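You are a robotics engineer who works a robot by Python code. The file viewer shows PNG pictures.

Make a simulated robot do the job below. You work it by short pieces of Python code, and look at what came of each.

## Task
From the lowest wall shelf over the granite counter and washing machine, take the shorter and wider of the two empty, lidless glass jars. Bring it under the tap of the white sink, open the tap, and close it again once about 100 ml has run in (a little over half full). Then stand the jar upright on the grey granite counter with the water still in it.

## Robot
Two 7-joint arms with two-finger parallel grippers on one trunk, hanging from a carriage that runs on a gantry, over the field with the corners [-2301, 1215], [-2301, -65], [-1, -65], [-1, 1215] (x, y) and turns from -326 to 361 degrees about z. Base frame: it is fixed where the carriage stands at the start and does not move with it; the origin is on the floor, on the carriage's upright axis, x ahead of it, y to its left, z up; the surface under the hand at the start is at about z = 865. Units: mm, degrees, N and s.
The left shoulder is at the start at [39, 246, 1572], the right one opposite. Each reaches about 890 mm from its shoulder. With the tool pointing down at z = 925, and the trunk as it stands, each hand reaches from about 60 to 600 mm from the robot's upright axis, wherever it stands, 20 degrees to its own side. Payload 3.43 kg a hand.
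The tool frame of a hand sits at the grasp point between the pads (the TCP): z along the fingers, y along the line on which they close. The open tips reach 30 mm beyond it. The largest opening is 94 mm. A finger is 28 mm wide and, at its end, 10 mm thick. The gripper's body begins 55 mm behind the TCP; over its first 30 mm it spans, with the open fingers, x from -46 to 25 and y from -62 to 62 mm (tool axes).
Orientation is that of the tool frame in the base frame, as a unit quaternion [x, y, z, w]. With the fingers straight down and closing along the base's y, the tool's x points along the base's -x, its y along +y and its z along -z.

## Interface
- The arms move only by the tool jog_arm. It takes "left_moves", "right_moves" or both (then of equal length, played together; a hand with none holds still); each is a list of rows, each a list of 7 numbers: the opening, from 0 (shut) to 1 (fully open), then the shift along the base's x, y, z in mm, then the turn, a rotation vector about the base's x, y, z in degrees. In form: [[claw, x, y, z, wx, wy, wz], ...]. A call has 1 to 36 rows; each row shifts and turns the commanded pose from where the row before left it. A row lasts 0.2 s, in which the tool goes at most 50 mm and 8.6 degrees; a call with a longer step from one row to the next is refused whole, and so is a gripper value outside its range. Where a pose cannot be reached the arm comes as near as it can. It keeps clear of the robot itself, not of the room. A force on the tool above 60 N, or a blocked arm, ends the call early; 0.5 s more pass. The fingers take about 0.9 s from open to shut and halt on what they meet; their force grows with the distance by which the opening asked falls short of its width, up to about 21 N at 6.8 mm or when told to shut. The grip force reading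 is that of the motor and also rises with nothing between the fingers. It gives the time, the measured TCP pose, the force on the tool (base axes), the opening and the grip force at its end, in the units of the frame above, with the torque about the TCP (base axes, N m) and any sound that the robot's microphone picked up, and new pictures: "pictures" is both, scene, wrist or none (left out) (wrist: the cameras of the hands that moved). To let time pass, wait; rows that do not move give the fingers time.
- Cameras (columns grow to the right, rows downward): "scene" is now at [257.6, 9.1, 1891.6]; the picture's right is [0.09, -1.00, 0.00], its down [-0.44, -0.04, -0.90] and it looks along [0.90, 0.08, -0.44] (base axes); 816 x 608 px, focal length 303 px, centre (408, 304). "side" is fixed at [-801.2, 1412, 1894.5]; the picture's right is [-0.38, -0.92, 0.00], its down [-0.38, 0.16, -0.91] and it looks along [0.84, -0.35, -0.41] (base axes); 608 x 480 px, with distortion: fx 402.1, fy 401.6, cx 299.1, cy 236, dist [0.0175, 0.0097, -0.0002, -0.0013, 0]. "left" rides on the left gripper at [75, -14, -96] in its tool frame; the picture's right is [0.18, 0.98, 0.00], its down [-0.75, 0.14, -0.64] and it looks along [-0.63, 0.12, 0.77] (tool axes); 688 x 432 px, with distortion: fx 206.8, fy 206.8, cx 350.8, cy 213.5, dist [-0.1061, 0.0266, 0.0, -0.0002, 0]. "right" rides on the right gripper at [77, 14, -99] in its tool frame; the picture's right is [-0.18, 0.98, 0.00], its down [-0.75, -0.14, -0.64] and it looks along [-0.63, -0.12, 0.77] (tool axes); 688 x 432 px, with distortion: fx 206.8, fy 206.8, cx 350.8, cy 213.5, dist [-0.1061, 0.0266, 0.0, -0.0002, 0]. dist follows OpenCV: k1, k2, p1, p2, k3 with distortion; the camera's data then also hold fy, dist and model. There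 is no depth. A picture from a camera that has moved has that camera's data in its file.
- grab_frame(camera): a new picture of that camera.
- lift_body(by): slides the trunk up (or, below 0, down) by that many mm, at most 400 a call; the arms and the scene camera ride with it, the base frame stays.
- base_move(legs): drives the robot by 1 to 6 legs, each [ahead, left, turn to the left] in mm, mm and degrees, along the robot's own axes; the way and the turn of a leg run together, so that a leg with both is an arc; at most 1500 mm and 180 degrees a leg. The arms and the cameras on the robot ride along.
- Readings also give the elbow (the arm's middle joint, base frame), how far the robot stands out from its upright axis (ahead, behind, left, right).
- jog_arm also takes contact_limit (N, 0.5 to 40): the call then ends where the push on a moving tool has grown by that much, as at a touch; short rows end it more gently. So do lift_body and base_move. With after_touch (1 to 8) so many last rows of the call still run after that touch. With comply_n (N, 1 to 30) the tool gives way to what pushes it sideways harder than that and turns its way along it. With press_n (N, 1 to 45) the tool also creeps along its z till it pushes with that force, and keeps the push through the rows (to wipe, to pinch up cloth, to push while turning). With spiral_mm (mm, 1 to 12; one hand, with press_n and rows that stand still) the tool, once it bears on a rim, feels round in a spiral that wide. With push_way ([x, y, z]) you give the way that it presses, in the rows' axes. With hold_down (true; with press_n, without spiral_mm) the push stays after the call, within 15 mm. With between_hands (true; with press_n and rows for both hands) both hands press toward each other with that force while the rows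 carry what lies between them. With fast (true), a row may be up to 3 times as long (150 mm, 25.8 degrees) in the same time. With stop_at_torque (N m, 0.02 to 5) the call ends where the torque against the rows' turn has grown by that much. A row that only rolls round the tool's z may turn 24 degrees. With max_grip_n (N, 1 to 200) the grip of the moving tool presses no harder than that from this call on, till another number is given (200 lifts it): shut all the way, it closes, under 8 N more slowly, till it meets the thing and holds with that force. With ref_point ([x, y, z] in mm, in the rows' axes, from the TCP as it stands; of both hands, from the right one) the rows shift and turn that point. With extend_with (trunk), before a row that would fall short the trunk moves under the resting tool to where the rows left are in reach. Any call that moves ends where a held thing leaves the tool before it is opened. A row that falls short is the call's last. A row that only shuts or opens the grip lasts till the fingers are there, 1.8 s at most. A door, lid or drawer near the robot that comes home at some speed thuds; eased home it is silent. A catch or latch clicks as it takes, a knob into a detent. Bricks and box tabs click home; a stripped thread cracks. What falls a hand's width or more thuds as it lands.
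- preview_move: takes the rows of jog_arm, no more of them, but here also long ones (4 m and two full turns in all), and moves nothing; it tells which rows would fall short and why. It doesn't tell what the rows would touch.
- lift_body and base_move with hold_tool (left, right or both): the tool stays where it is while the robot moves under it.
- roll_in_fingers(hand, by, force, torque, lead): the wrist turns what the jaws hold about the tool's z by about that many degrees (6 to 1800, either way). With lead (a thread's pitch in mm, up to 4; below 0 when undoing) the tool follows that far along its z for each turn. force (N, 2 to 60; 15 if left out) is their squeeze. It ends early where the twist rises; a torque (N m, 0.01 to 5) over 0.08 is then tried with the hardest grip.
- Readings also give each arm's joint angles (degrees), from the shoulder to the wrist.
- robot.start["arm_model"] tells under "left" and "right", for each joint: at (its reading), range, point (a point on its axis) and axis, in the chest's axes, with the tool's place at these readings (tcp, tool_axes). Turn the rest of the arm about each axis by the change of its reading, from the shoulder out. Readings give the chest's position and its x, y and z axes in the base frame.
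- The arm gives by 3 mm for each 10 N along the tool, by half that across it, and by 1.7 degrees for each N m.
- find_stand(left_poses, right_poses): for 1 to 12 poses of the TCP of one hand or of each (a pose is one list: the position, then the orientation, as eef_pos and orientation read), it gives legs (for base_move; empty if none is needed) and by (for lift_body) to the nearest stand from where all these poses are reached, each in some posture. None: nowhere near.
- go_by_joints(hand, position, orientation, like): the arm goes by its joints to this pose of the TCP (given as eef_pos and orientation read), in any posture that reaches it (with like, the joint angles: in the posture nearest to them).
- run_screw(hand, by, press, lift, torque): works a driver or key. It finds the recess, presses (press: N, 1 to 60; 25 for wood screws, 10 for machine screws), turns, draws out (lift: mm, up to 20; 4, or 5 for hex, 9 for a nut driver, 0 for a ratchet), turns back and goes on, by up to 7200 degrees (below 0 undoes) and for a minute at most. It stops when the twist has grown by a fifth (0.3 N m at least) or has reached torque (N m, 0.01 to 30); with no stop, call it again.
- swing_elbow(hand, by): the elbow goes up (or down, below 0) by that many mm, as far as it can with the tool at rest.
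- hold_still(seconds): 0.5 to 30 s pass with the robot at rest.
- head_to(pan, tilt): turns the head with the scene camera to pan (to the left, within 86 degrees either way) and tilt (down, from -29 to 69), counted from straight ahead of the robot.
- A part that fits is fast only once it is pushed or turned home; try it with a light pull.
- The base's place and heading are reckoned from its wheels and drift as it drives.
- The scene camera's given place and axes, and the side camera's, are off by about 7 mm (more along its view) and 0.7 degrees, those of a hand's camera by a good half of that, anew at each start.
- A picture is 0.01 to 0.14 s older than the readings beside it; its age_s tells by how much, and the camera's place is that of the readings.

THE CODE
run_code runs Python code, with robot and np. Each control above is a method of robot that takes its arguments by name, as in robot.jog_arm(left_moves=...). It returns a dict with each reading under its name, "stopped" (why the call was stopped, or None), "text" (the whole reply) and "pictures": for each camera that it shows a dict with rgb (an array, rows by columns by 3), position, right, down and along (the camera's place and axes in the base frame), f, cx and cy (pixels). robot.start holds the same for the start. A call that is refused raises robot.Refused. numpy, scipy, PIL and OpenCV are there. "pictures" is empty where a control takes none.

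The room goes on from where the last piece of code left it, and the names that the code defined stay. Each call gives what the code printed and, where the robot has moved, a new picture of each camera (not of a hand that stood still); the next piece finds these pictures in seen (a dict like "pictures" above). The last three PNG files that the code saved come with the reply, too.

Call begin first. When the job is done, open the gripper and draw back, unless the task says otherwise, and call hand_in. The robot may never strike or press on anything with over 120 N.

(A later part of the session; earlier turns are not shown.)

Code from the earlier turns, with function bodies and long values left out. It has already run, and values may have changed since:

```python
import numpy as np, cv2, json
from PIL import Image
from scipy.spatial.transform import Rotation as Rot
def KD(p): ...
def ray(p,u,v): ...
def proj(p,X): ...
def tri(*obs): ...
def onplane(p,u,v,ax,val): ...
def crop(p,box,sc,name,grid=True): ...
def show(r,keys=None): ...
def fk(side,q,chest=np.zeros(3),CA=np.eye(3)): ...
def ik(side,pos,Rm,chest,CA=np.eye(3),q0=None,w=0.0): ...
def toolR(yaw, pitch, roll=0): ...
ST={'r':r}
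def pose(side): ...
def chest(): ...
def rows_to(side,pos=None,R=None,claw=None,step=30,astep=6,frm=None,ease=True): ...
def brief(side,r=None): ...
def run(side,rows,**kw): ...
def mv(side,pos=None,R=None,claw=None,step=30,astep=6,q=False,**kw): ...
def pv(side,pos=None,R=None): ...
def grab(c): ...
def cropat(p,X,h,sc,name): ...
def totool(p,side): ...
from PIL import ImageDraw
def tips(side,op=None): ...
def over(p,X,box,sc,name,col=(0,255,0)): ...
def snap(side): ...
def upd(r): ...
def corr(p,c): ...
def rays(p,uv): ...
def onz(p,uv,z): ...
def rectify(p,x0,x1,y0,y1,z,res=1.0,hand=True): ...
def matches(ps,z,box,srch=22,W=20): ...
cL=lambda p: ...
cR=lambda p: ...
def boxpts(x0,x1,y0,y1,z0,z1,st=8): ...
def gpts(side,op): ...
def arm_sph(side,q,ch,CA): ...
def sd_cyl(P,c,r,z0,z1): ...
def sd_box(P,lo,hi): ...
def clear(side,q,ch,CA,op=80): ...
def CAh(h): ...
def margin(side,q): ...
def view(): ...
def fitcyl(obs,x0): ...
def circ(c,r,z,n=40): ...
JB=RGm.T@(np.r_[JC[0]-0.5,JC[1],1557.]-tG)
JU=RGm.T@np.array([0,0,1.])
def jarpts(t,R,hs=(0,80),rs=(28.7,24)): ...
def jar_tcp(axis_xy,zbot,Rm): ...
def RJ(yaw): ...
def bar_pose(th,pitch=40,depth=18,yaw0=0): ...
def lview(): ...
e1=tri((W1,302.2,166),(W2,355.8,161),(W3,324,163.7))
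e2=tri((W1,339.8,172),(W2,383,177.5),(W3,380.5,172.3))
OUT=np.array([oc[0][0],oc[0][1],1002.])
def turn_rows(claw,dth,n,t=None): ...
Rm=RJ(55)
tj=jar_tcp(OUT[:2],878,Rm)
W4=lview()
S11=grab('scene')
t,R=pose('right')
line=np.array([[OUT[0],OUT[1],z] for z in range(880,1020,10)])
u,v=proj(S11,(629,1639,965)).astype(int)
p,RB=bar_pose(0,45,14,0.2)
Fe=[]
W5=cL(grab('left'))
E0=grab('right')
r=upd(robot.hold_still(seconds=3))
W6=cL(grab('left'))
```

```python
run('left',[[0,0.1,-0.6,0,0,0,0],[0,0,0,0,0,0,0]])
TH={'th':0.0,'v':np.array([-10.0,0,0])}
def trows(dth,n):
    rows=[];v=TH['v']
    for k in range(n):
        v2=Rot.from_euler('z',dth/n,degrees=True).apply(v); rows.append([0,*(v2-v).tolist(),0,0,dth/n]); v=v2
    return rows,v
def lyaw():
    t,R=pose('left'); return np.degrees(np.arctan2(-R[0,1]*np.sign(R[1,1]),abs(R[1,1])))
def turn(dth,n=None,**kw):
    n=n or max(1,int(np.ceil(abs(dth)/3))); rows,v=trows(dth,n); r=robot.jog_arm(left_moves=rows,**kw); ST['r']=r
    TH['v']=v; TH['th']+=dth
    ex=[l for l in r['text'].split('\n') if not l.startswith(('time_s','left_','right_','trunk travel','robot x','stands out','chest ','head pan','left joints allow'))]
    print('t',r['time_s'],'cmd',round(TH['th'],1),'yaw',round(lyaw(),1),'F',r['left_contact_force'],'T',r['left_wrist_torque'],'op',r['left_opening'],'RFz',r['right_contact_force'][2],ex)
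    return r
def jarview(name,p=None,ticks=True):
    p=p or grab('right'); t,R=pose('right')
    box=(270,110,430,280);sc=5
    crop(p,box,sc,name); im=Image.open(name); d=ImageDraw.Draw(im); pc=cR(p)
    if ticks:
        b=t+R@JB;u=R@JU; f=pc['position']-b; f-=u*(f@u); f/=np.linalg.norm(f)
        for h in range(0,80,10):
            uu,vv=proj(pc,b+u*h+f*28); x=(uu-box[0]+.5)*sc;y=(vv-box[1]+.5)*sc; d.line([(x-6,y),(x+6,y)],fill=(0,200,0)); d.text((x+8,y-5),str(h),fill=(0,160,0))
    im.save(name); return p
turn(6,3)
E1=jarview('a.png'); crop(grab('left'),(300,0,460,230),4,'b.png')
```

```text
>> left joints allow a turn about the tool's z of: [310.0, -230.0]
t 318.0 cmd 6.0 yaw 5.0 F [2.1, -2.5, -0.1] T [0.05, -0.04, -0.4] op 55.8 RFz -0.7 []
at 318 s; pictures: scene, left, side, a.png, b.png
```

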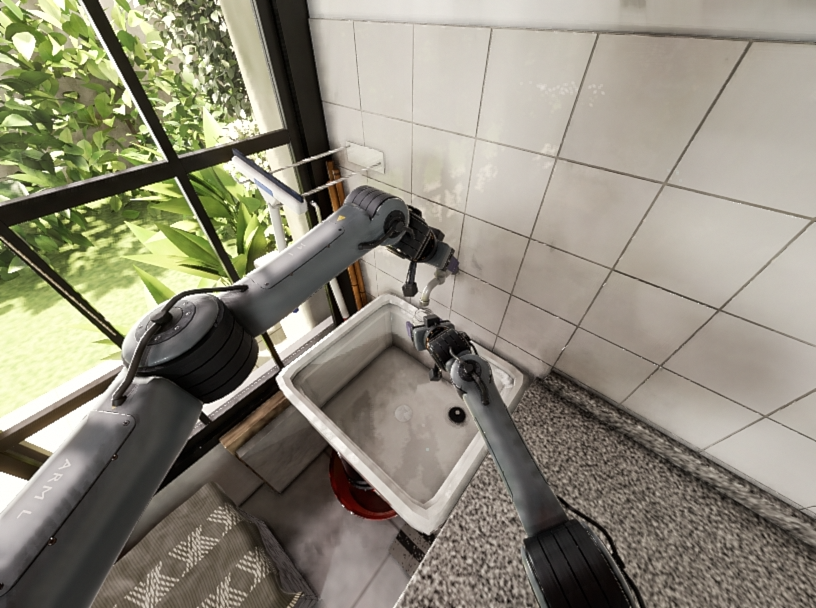

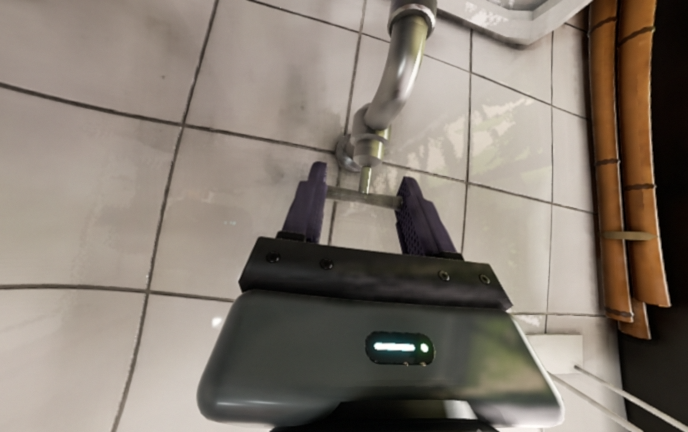

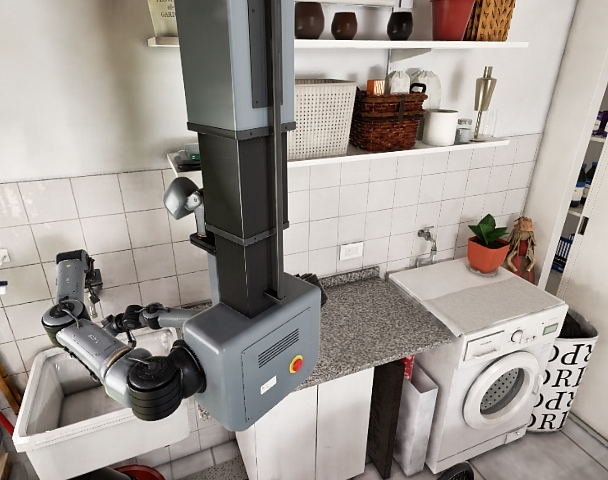

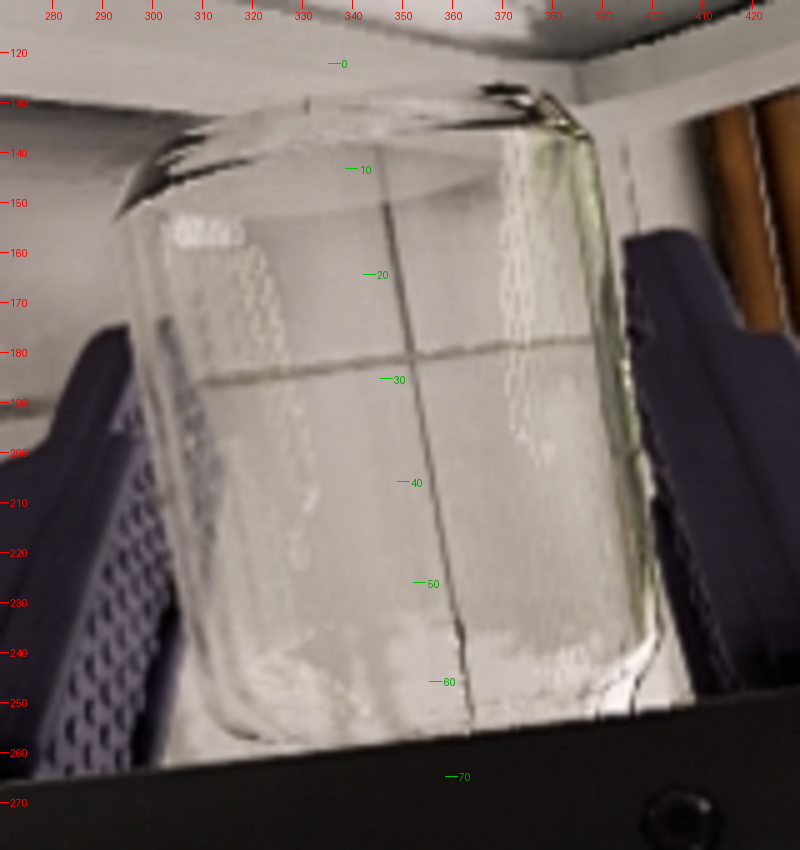

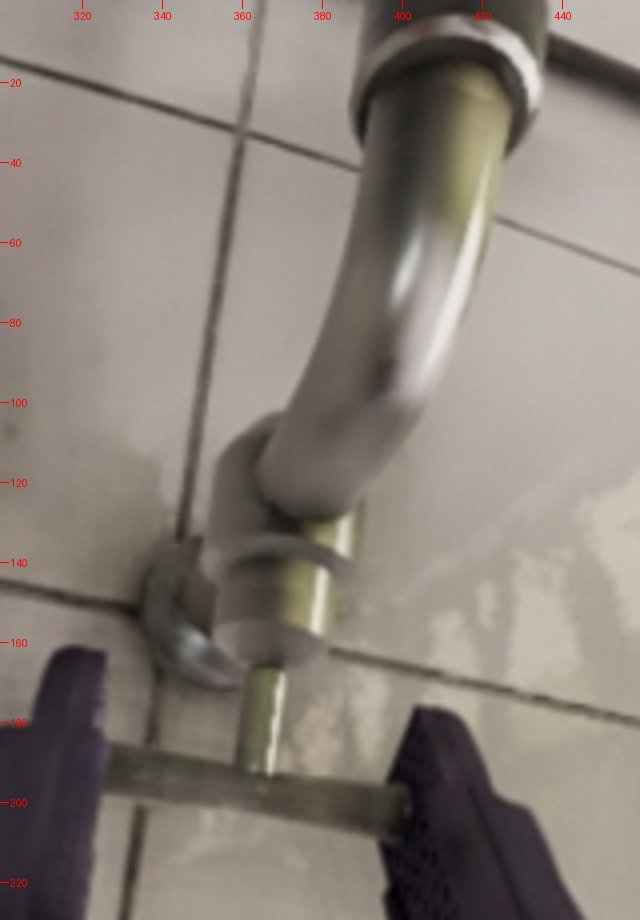

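```python
turn(6,3)
E1=jarview('a.png'); crop(grab('left'),(300,0,460,230),4,'b.png')
```

```text
t 318.8 cmd 12.0 yaw 11.1 F [0.1, -3.5, 0.3] T [0.05, -0.02, -0.44] op 55.8 RFz -0.8 []
at 319 s; pictures: scene, left, side, a.png, b.png
```

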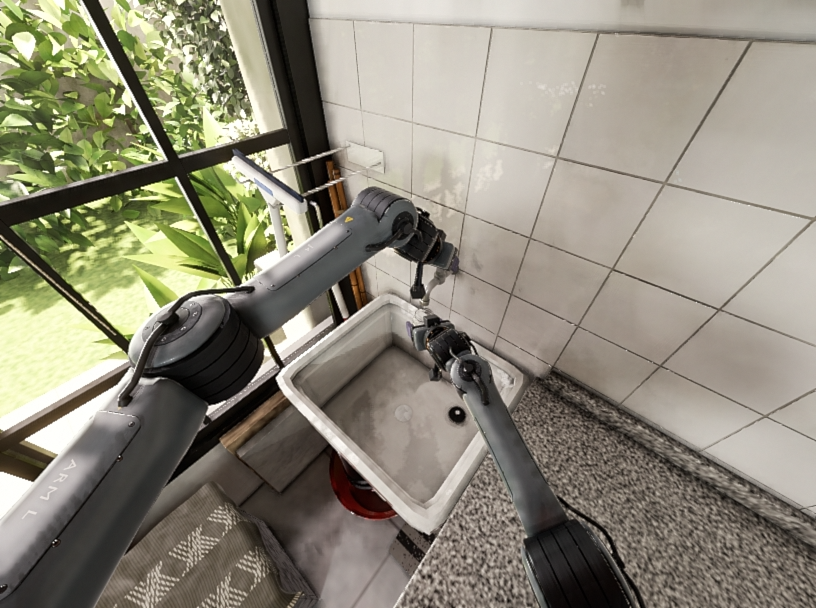

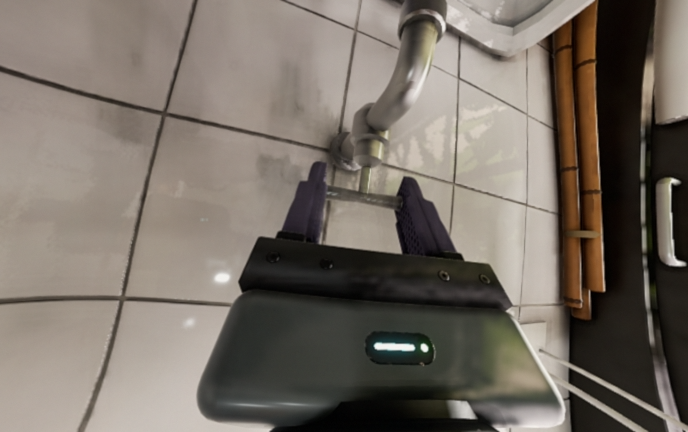

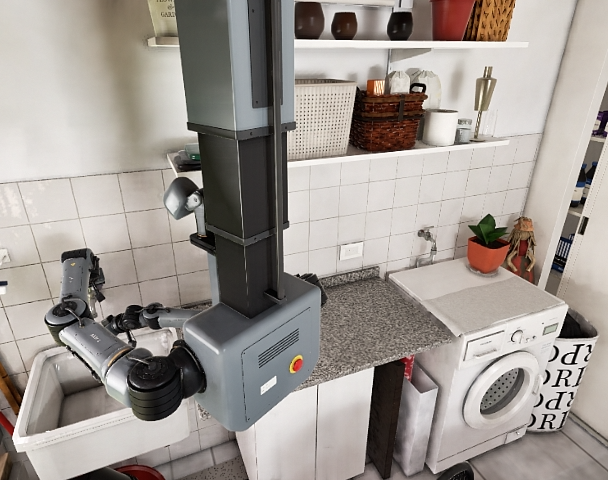

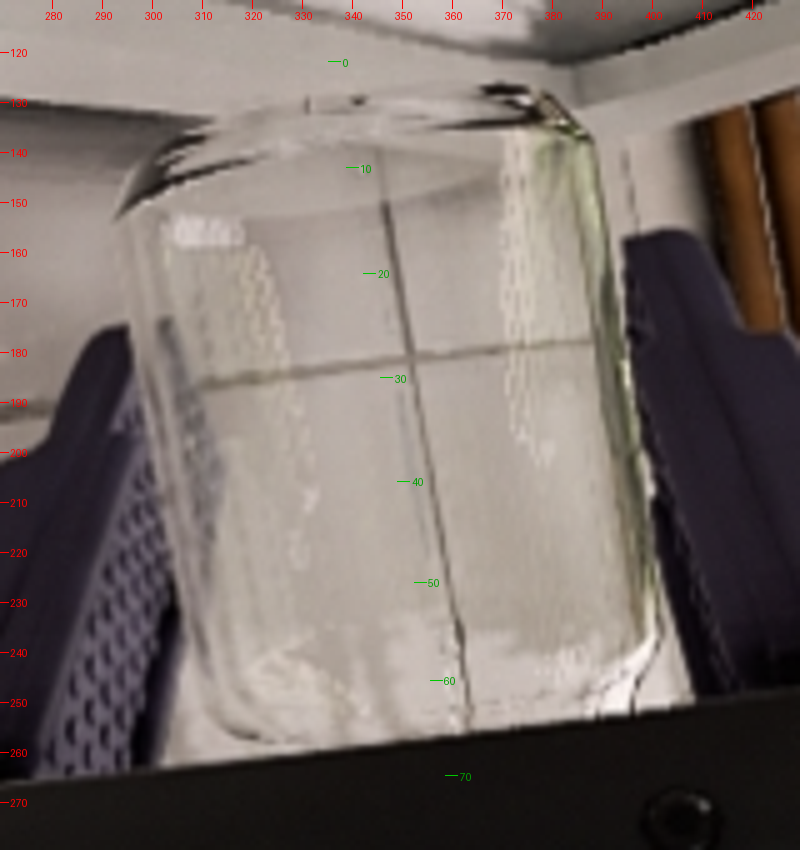

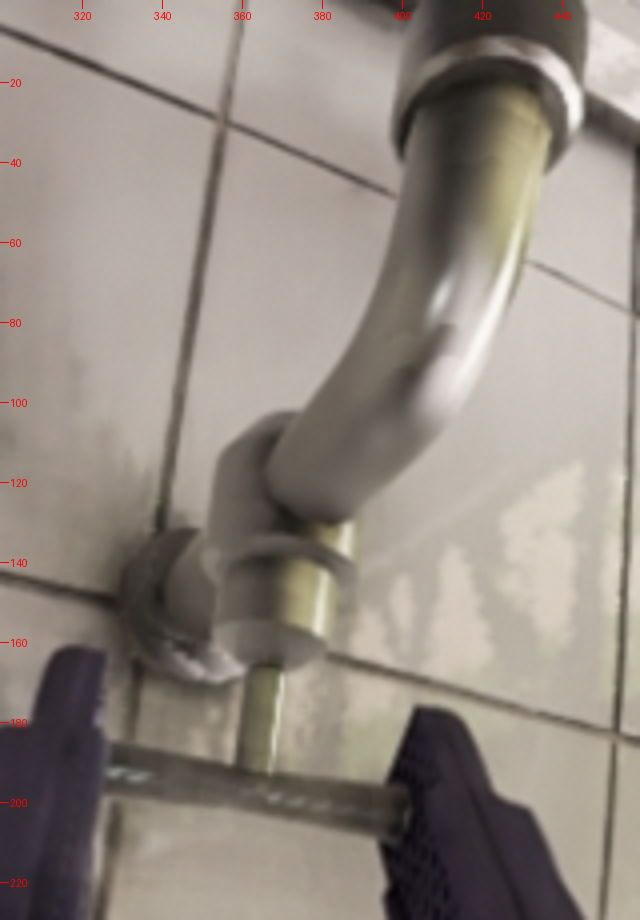

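```python
r=upd(robot.hold_still(seconds=2)); print(r['time_s'],r['right_mean force'])
E2=jarview('a.png'); 
dif=np.clip(128+4*(E2['rgb'].astype(int)-E0['rgb'].astype(int)),0,255).astype(np.uint8); crop({'rgb':dif},(270,110,430,280),5,'b.png')
crop(grab('scene'),(395,275,465,345),10,'c.png')
```

```text
323.8 [-0.06, -0.12, -0.96]
at 325 s; pictures: scene, side, a.png, b.png, c.png
```

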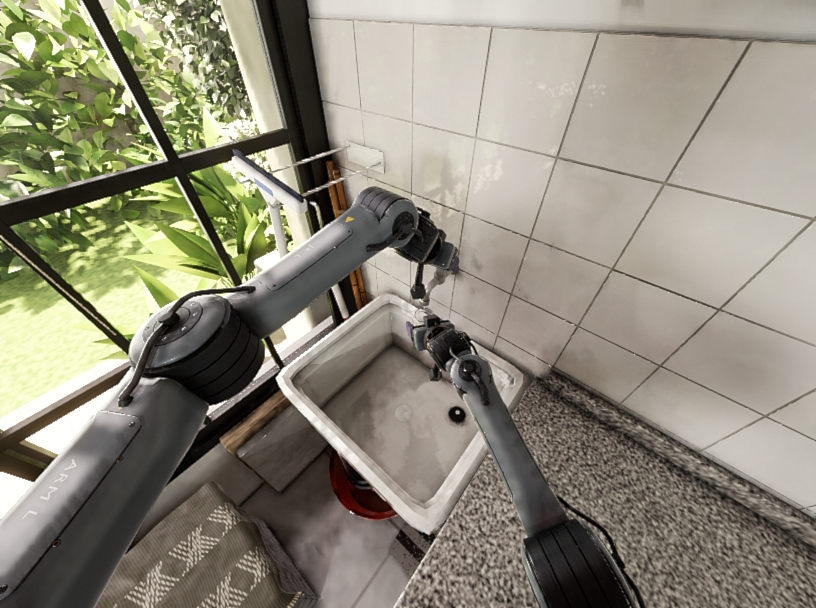

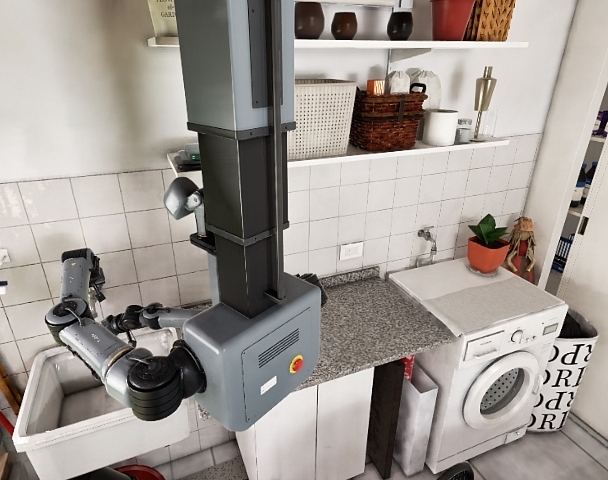

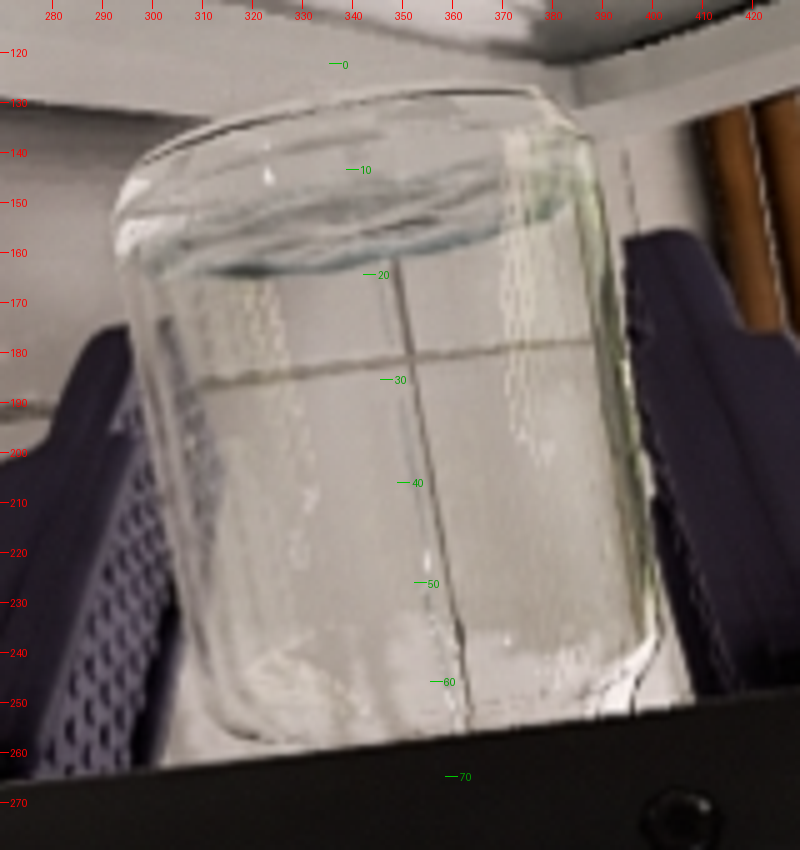

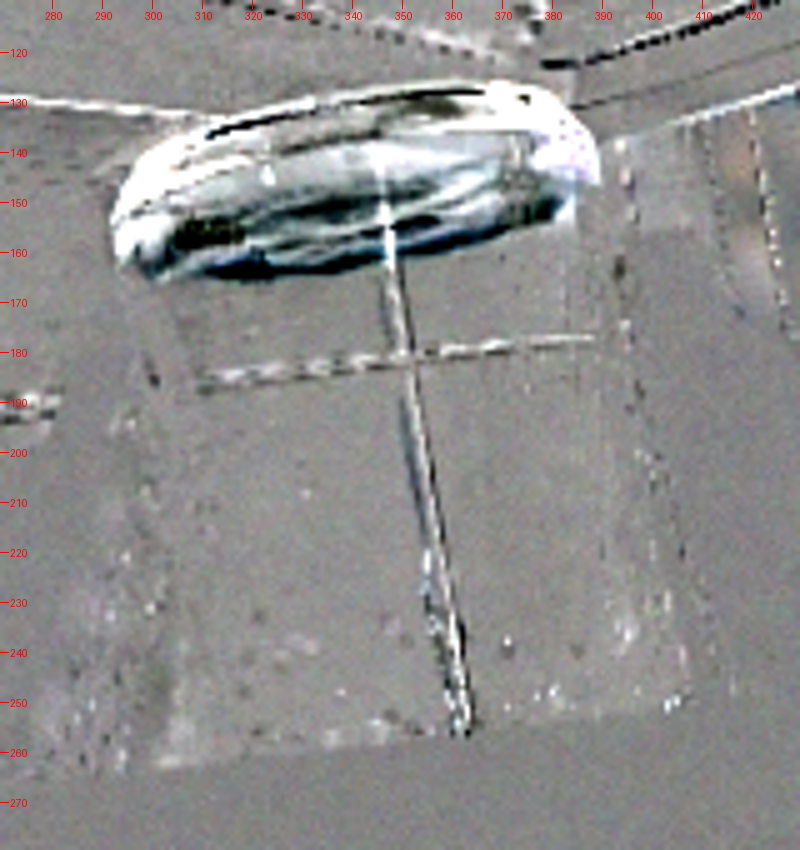

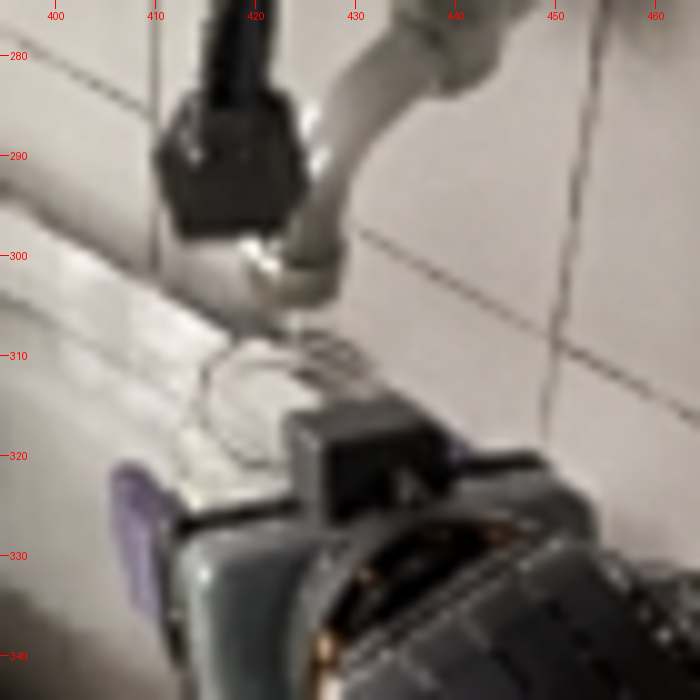

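```python
r=upd(robot.hold_still(seconds=5)); g=robot.grab_frame(camera='right'); print(r['time_s'],r['right_mean force'],g.get('time_s'))
E3=jarview('a.png',g['pictures']['right'])
```

```text
332.4 [-0.03, 0.1, -1.18] None
at 332 s; pictures: scene, side, a.png
```

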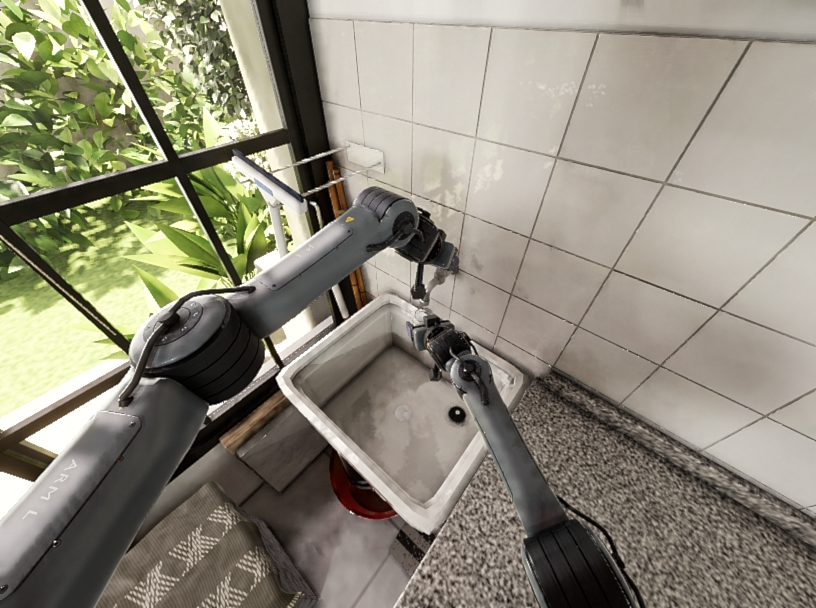

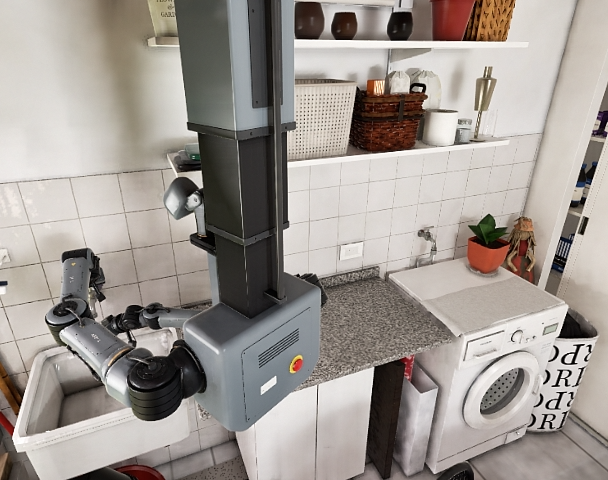

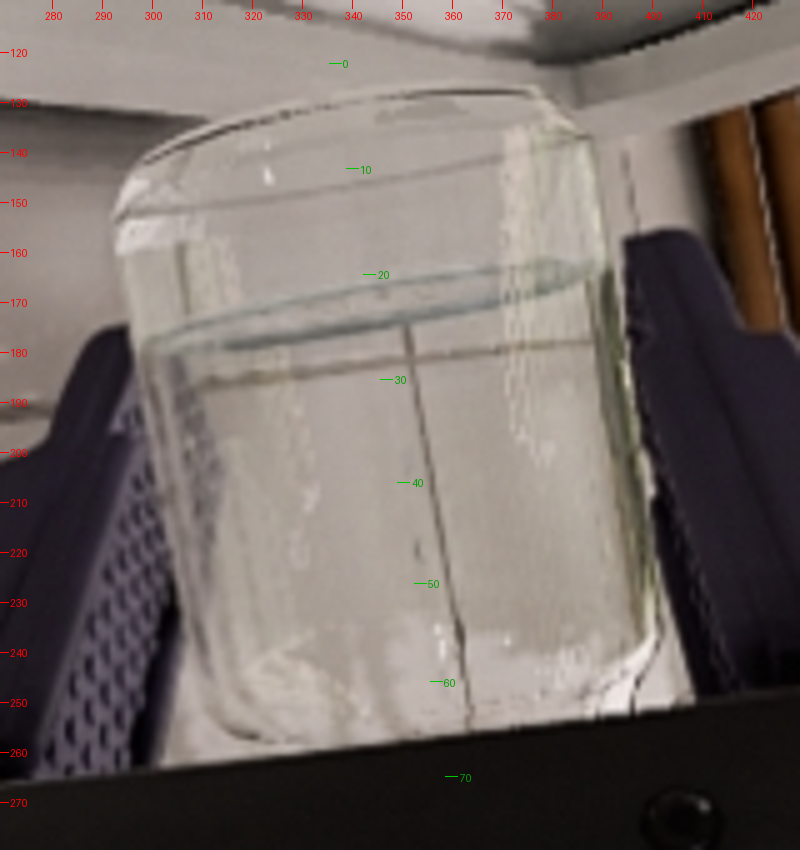

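```python
r=upd(robot.hold_still(seconds=12)); g=robot.grab_frame(camera='right'); print(r['time_s'],r['right_mean force'])
E4=jarview('a.png',g['pictures']['right'])
```

```text
346.9 [0.01, 0.03, -1.56]
at 347 s; pictures: scene, side, a.png
```

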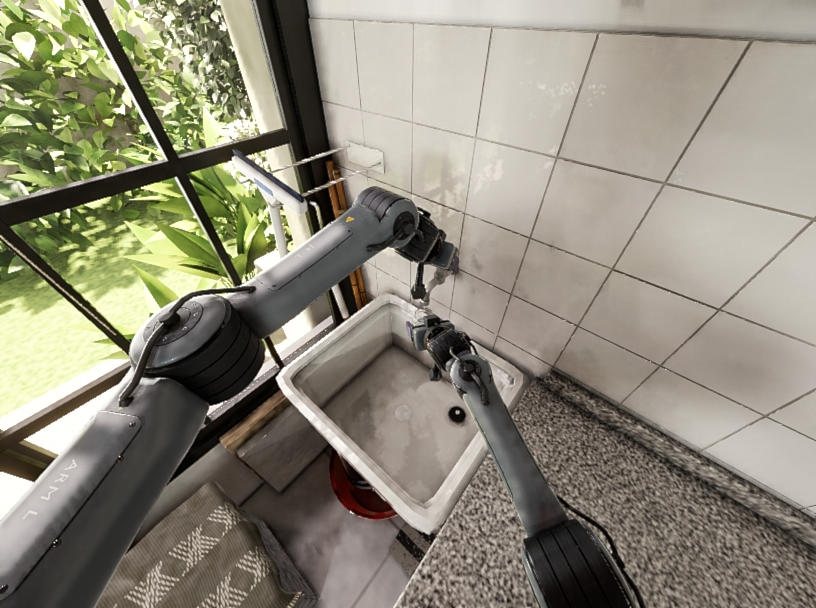

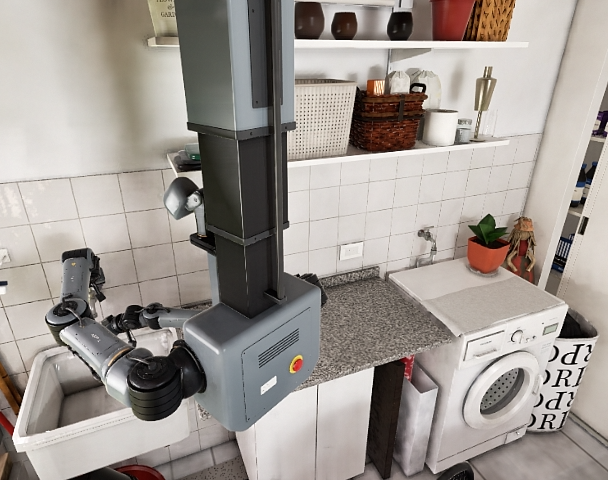

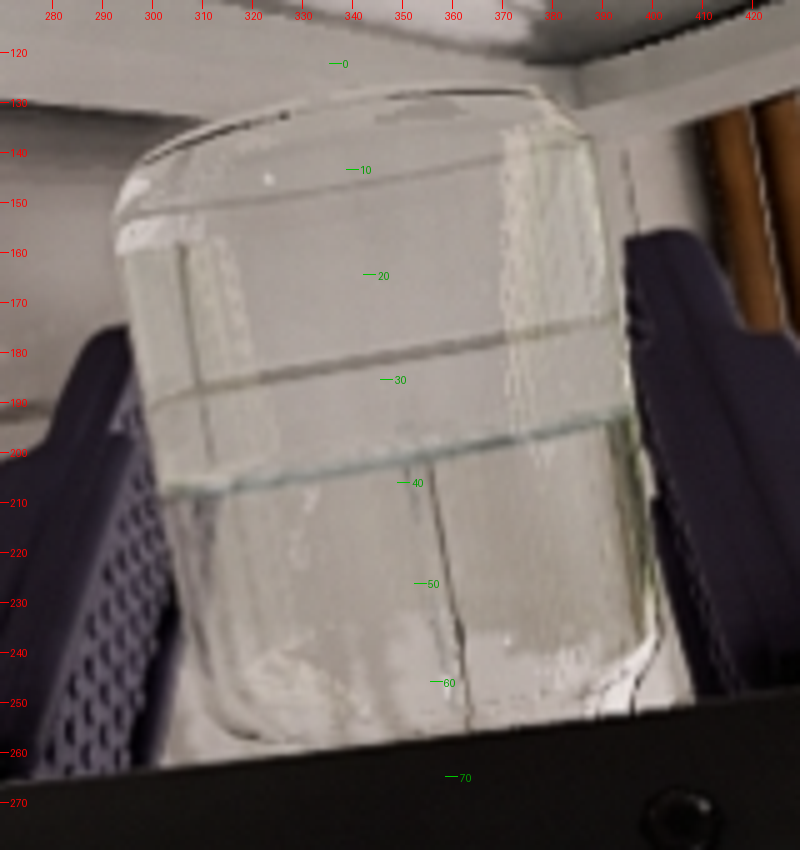

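```python
r=upd(robot.hold_still(seconds=4.0)); print(r['time_s'],r['right_mean force'])
turn(-12,4)
for k in range(4):
    r=turn(-0.8,1)
    if r['left_wrist_torque'][2]>0.62: break
E5=jarview('a.png'); crop(grab('left'),(300,0,460,230),4,'b.png')
```

```text
353.3 [-0.17, 0.01, -1.82]
t 354.3 cmd 0.0 yaw 0.8 F [0.9, -3.3, 0.2] T [-0.04, 0.0, 0.32] op 55.8 RFz -2.1 []
t 354.7 cmd -0.8 yaw -0.0 F [1.1, -3.7, -0.1] T [0.06, -0.04, 0.33] op 55.8 RFz -2.4 []
t 354.9 cmd -1.6 yaw -0.2 F [1.0, -2.9, 1.0] T [0.03, 0.01, 0.5] op 55.8 RFz -2.7 []
t 355.4 cmd -2.4 yaw -1.2 F [-1.1, -5.4, 1.0] T [-0.02, -0.02, 0.55] op 55.8 RFz -2.4 []
t 355.9 cmd -3.2 yaw -1.8 F [1.1, -3.6, 0.6] T [0.04, 0.03, 0.64] op 56.1 RFz -2.3 []
at 356 s; pictures: scene, left, side, a.png, b.png
```

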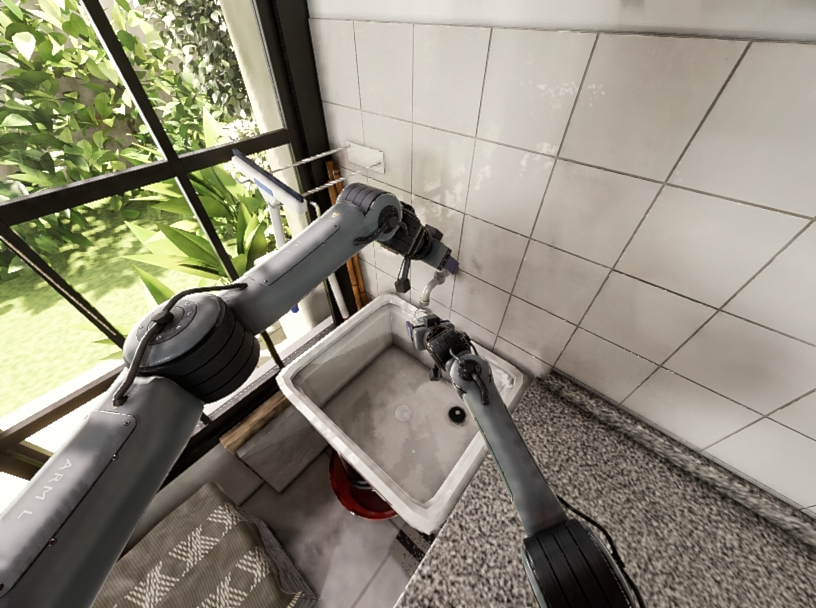

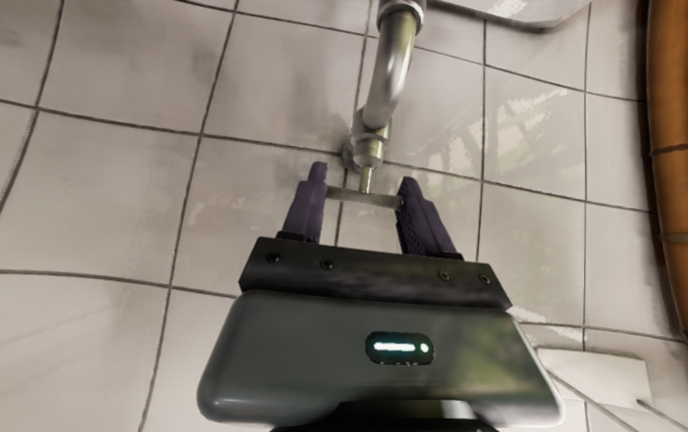

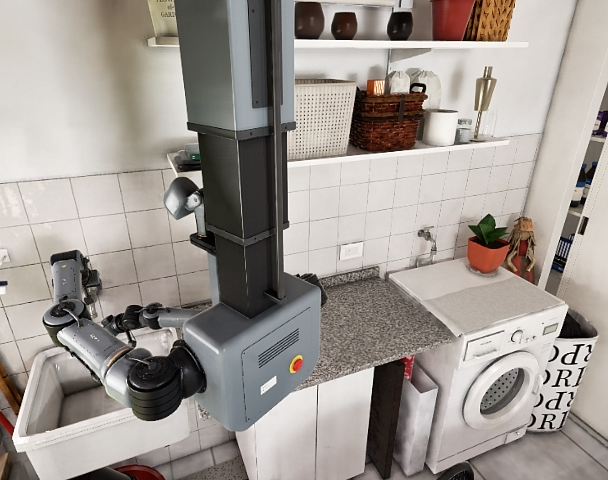

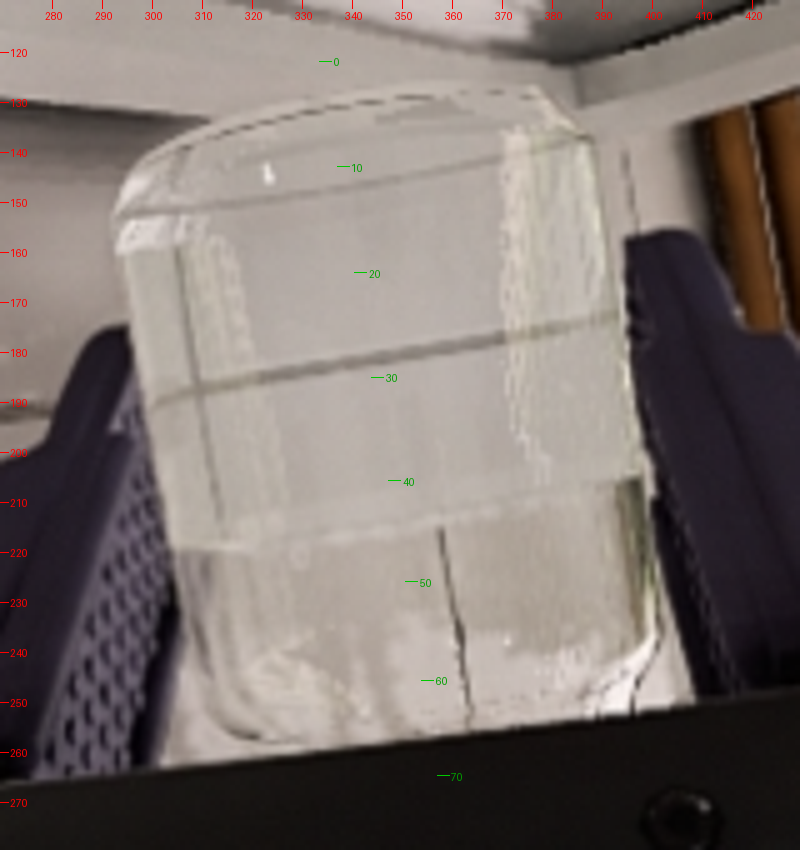

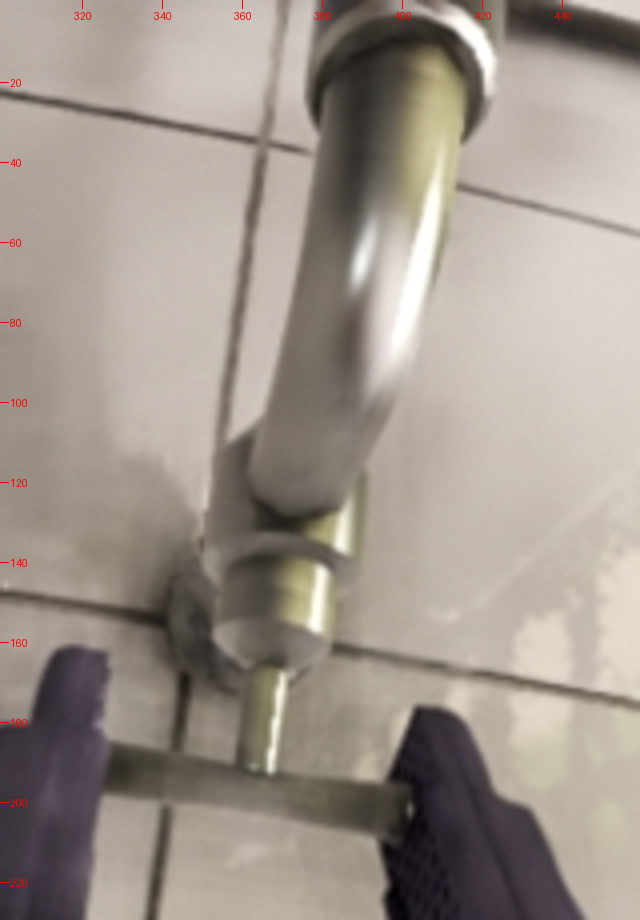

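```python
turn(0.8,1)
Ff=[]
for k in range(4):
    r=upd(robot.hold_still(seconds=25)); Ff.append(r['right_mean force']); print(r['right_mean force'],r['left_wrist_torque'])
print('water ml',(np.mean(Fe,0)[2]-np.mean(Ff,0)[2])/9.81*1000)
E6=jarview('a.png')
```

```text
t 356.4 cmd -2.4 yaw -2.0 F [0.9, -4.3, -0.4] T [0.13, -0.05, 0.34] op 56.0 RFz -1.3 []
[-0.04, 0.09, -1.99] [-0.26, 0.02, -0.13]
[0.0, -0.05, -1.93] [-0.25, 0.02, -0.15]
[0.01, -0.03, -1.99] [-0.25, 0.03, -0.15]
[-0.01, 0.04, -1.94] [-0.24, 0.01, -0.19]
water ml 99.13353720693169
at 456 s; pictures: scene, side, a.png
```

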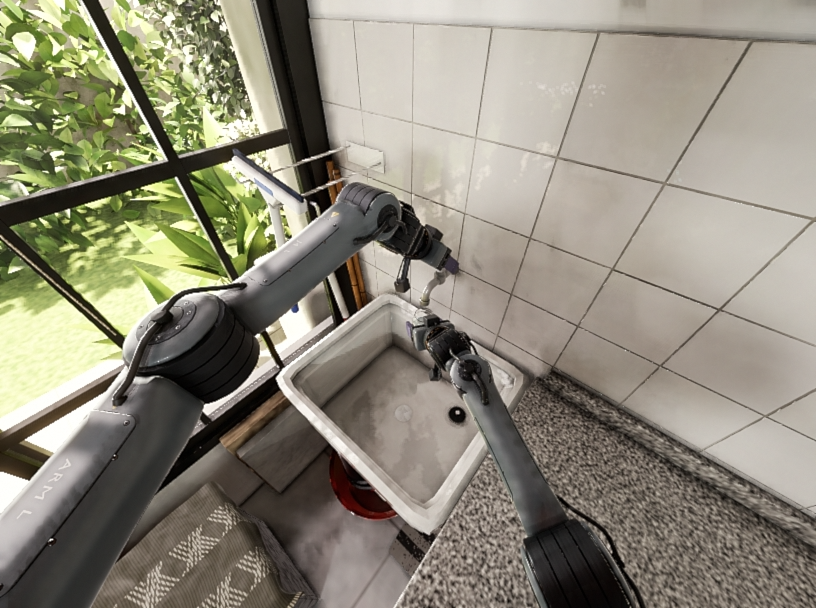

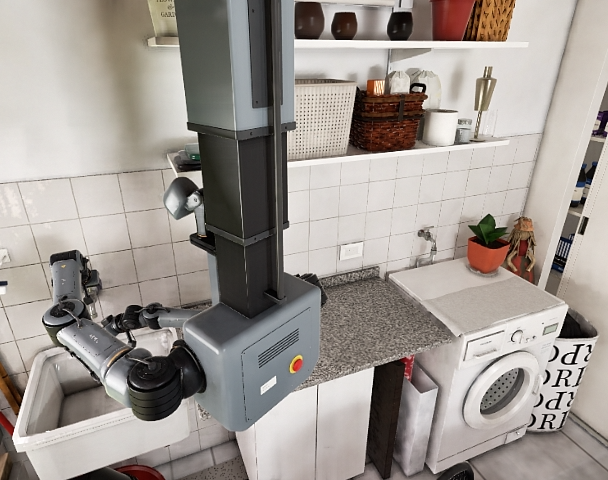

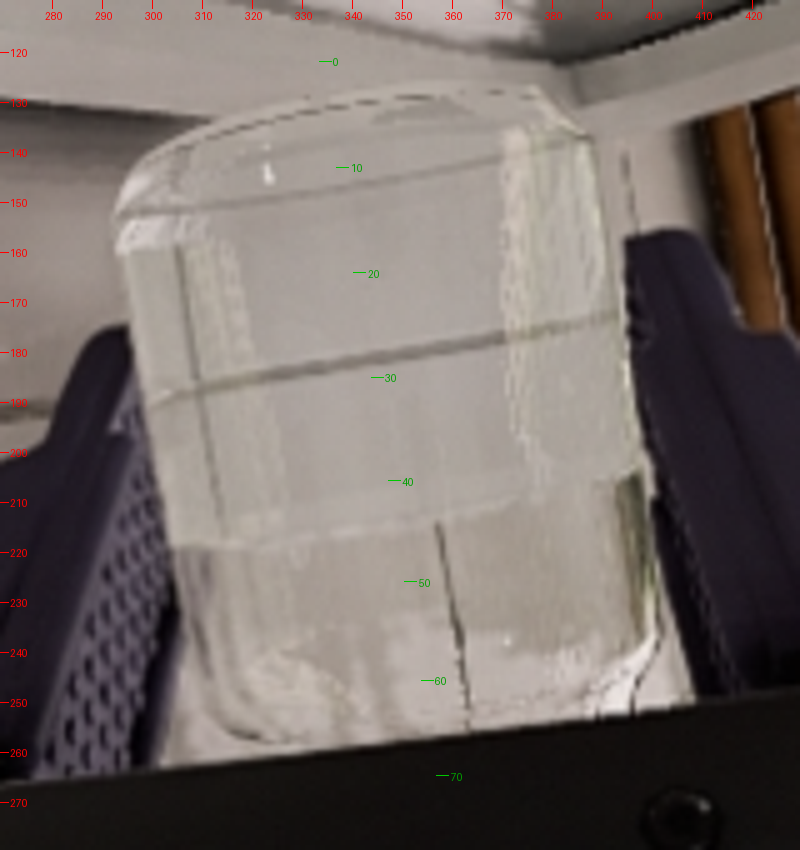

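```python
run('left',[[c,0,0,0,0,0,0] for c in (0.5,0.62,0.7,0.85,0.85)])
t,R=pose('left'); mv('left',t-R[:,2]*65,None,claw=0.85,step=10)
W7=lview()
mv('left',(560,1690,1160),toolR(-15,55,180),claw=1.0,step=15); W8=lview()
over(W7,[e1[0],e2[0]],(300,120,420,210),8,'a.png'); crop(W8,(270,40,420,240),5,'b.png')
jarview('c.png')
```

```text
>> left joints allow a turn about the tool's z of: [310.0, -240.0]
  >> left joints allow a turn about the tool's z of: [310.0, -250.0]
left t 460.0 pos [631.1, 1641.6, 1156.2] q [0.018, 0.924, -0.008, 0.381] F [-0.7, -0.8, 0.1] T [-0.01, 0.0, -0.01] open 80.2 gf 0.1 
   J [96.7, 22.5, -80.7, 58.3, -58.8, -6.6, 95.4] elb [167.3, 1679.4, 1281.4] chest [-9.6, 1208.6, 1238.4]
  >> left joints allow a turn about the tool's z of: [290.0, -100.0]
left t 462.8 pos [558.9, 1692.6, 1158.6] q [0.126, 0.945, -0.039, 0.299] F [-0.2, -0.2, -0.2] T [0.03, 0.02, 0.0] open 94.2 gf 0.1 
   J [100.5, 28.9, -81.9, 56.5, -71.6, 7.5, 79.8] elb [135.6, 1700.3, 1299.8] chest [-9.6, 1208.7, 1238.3]
at 463 s; pictures: scene, left, side, a.png, b.png, c.png
```

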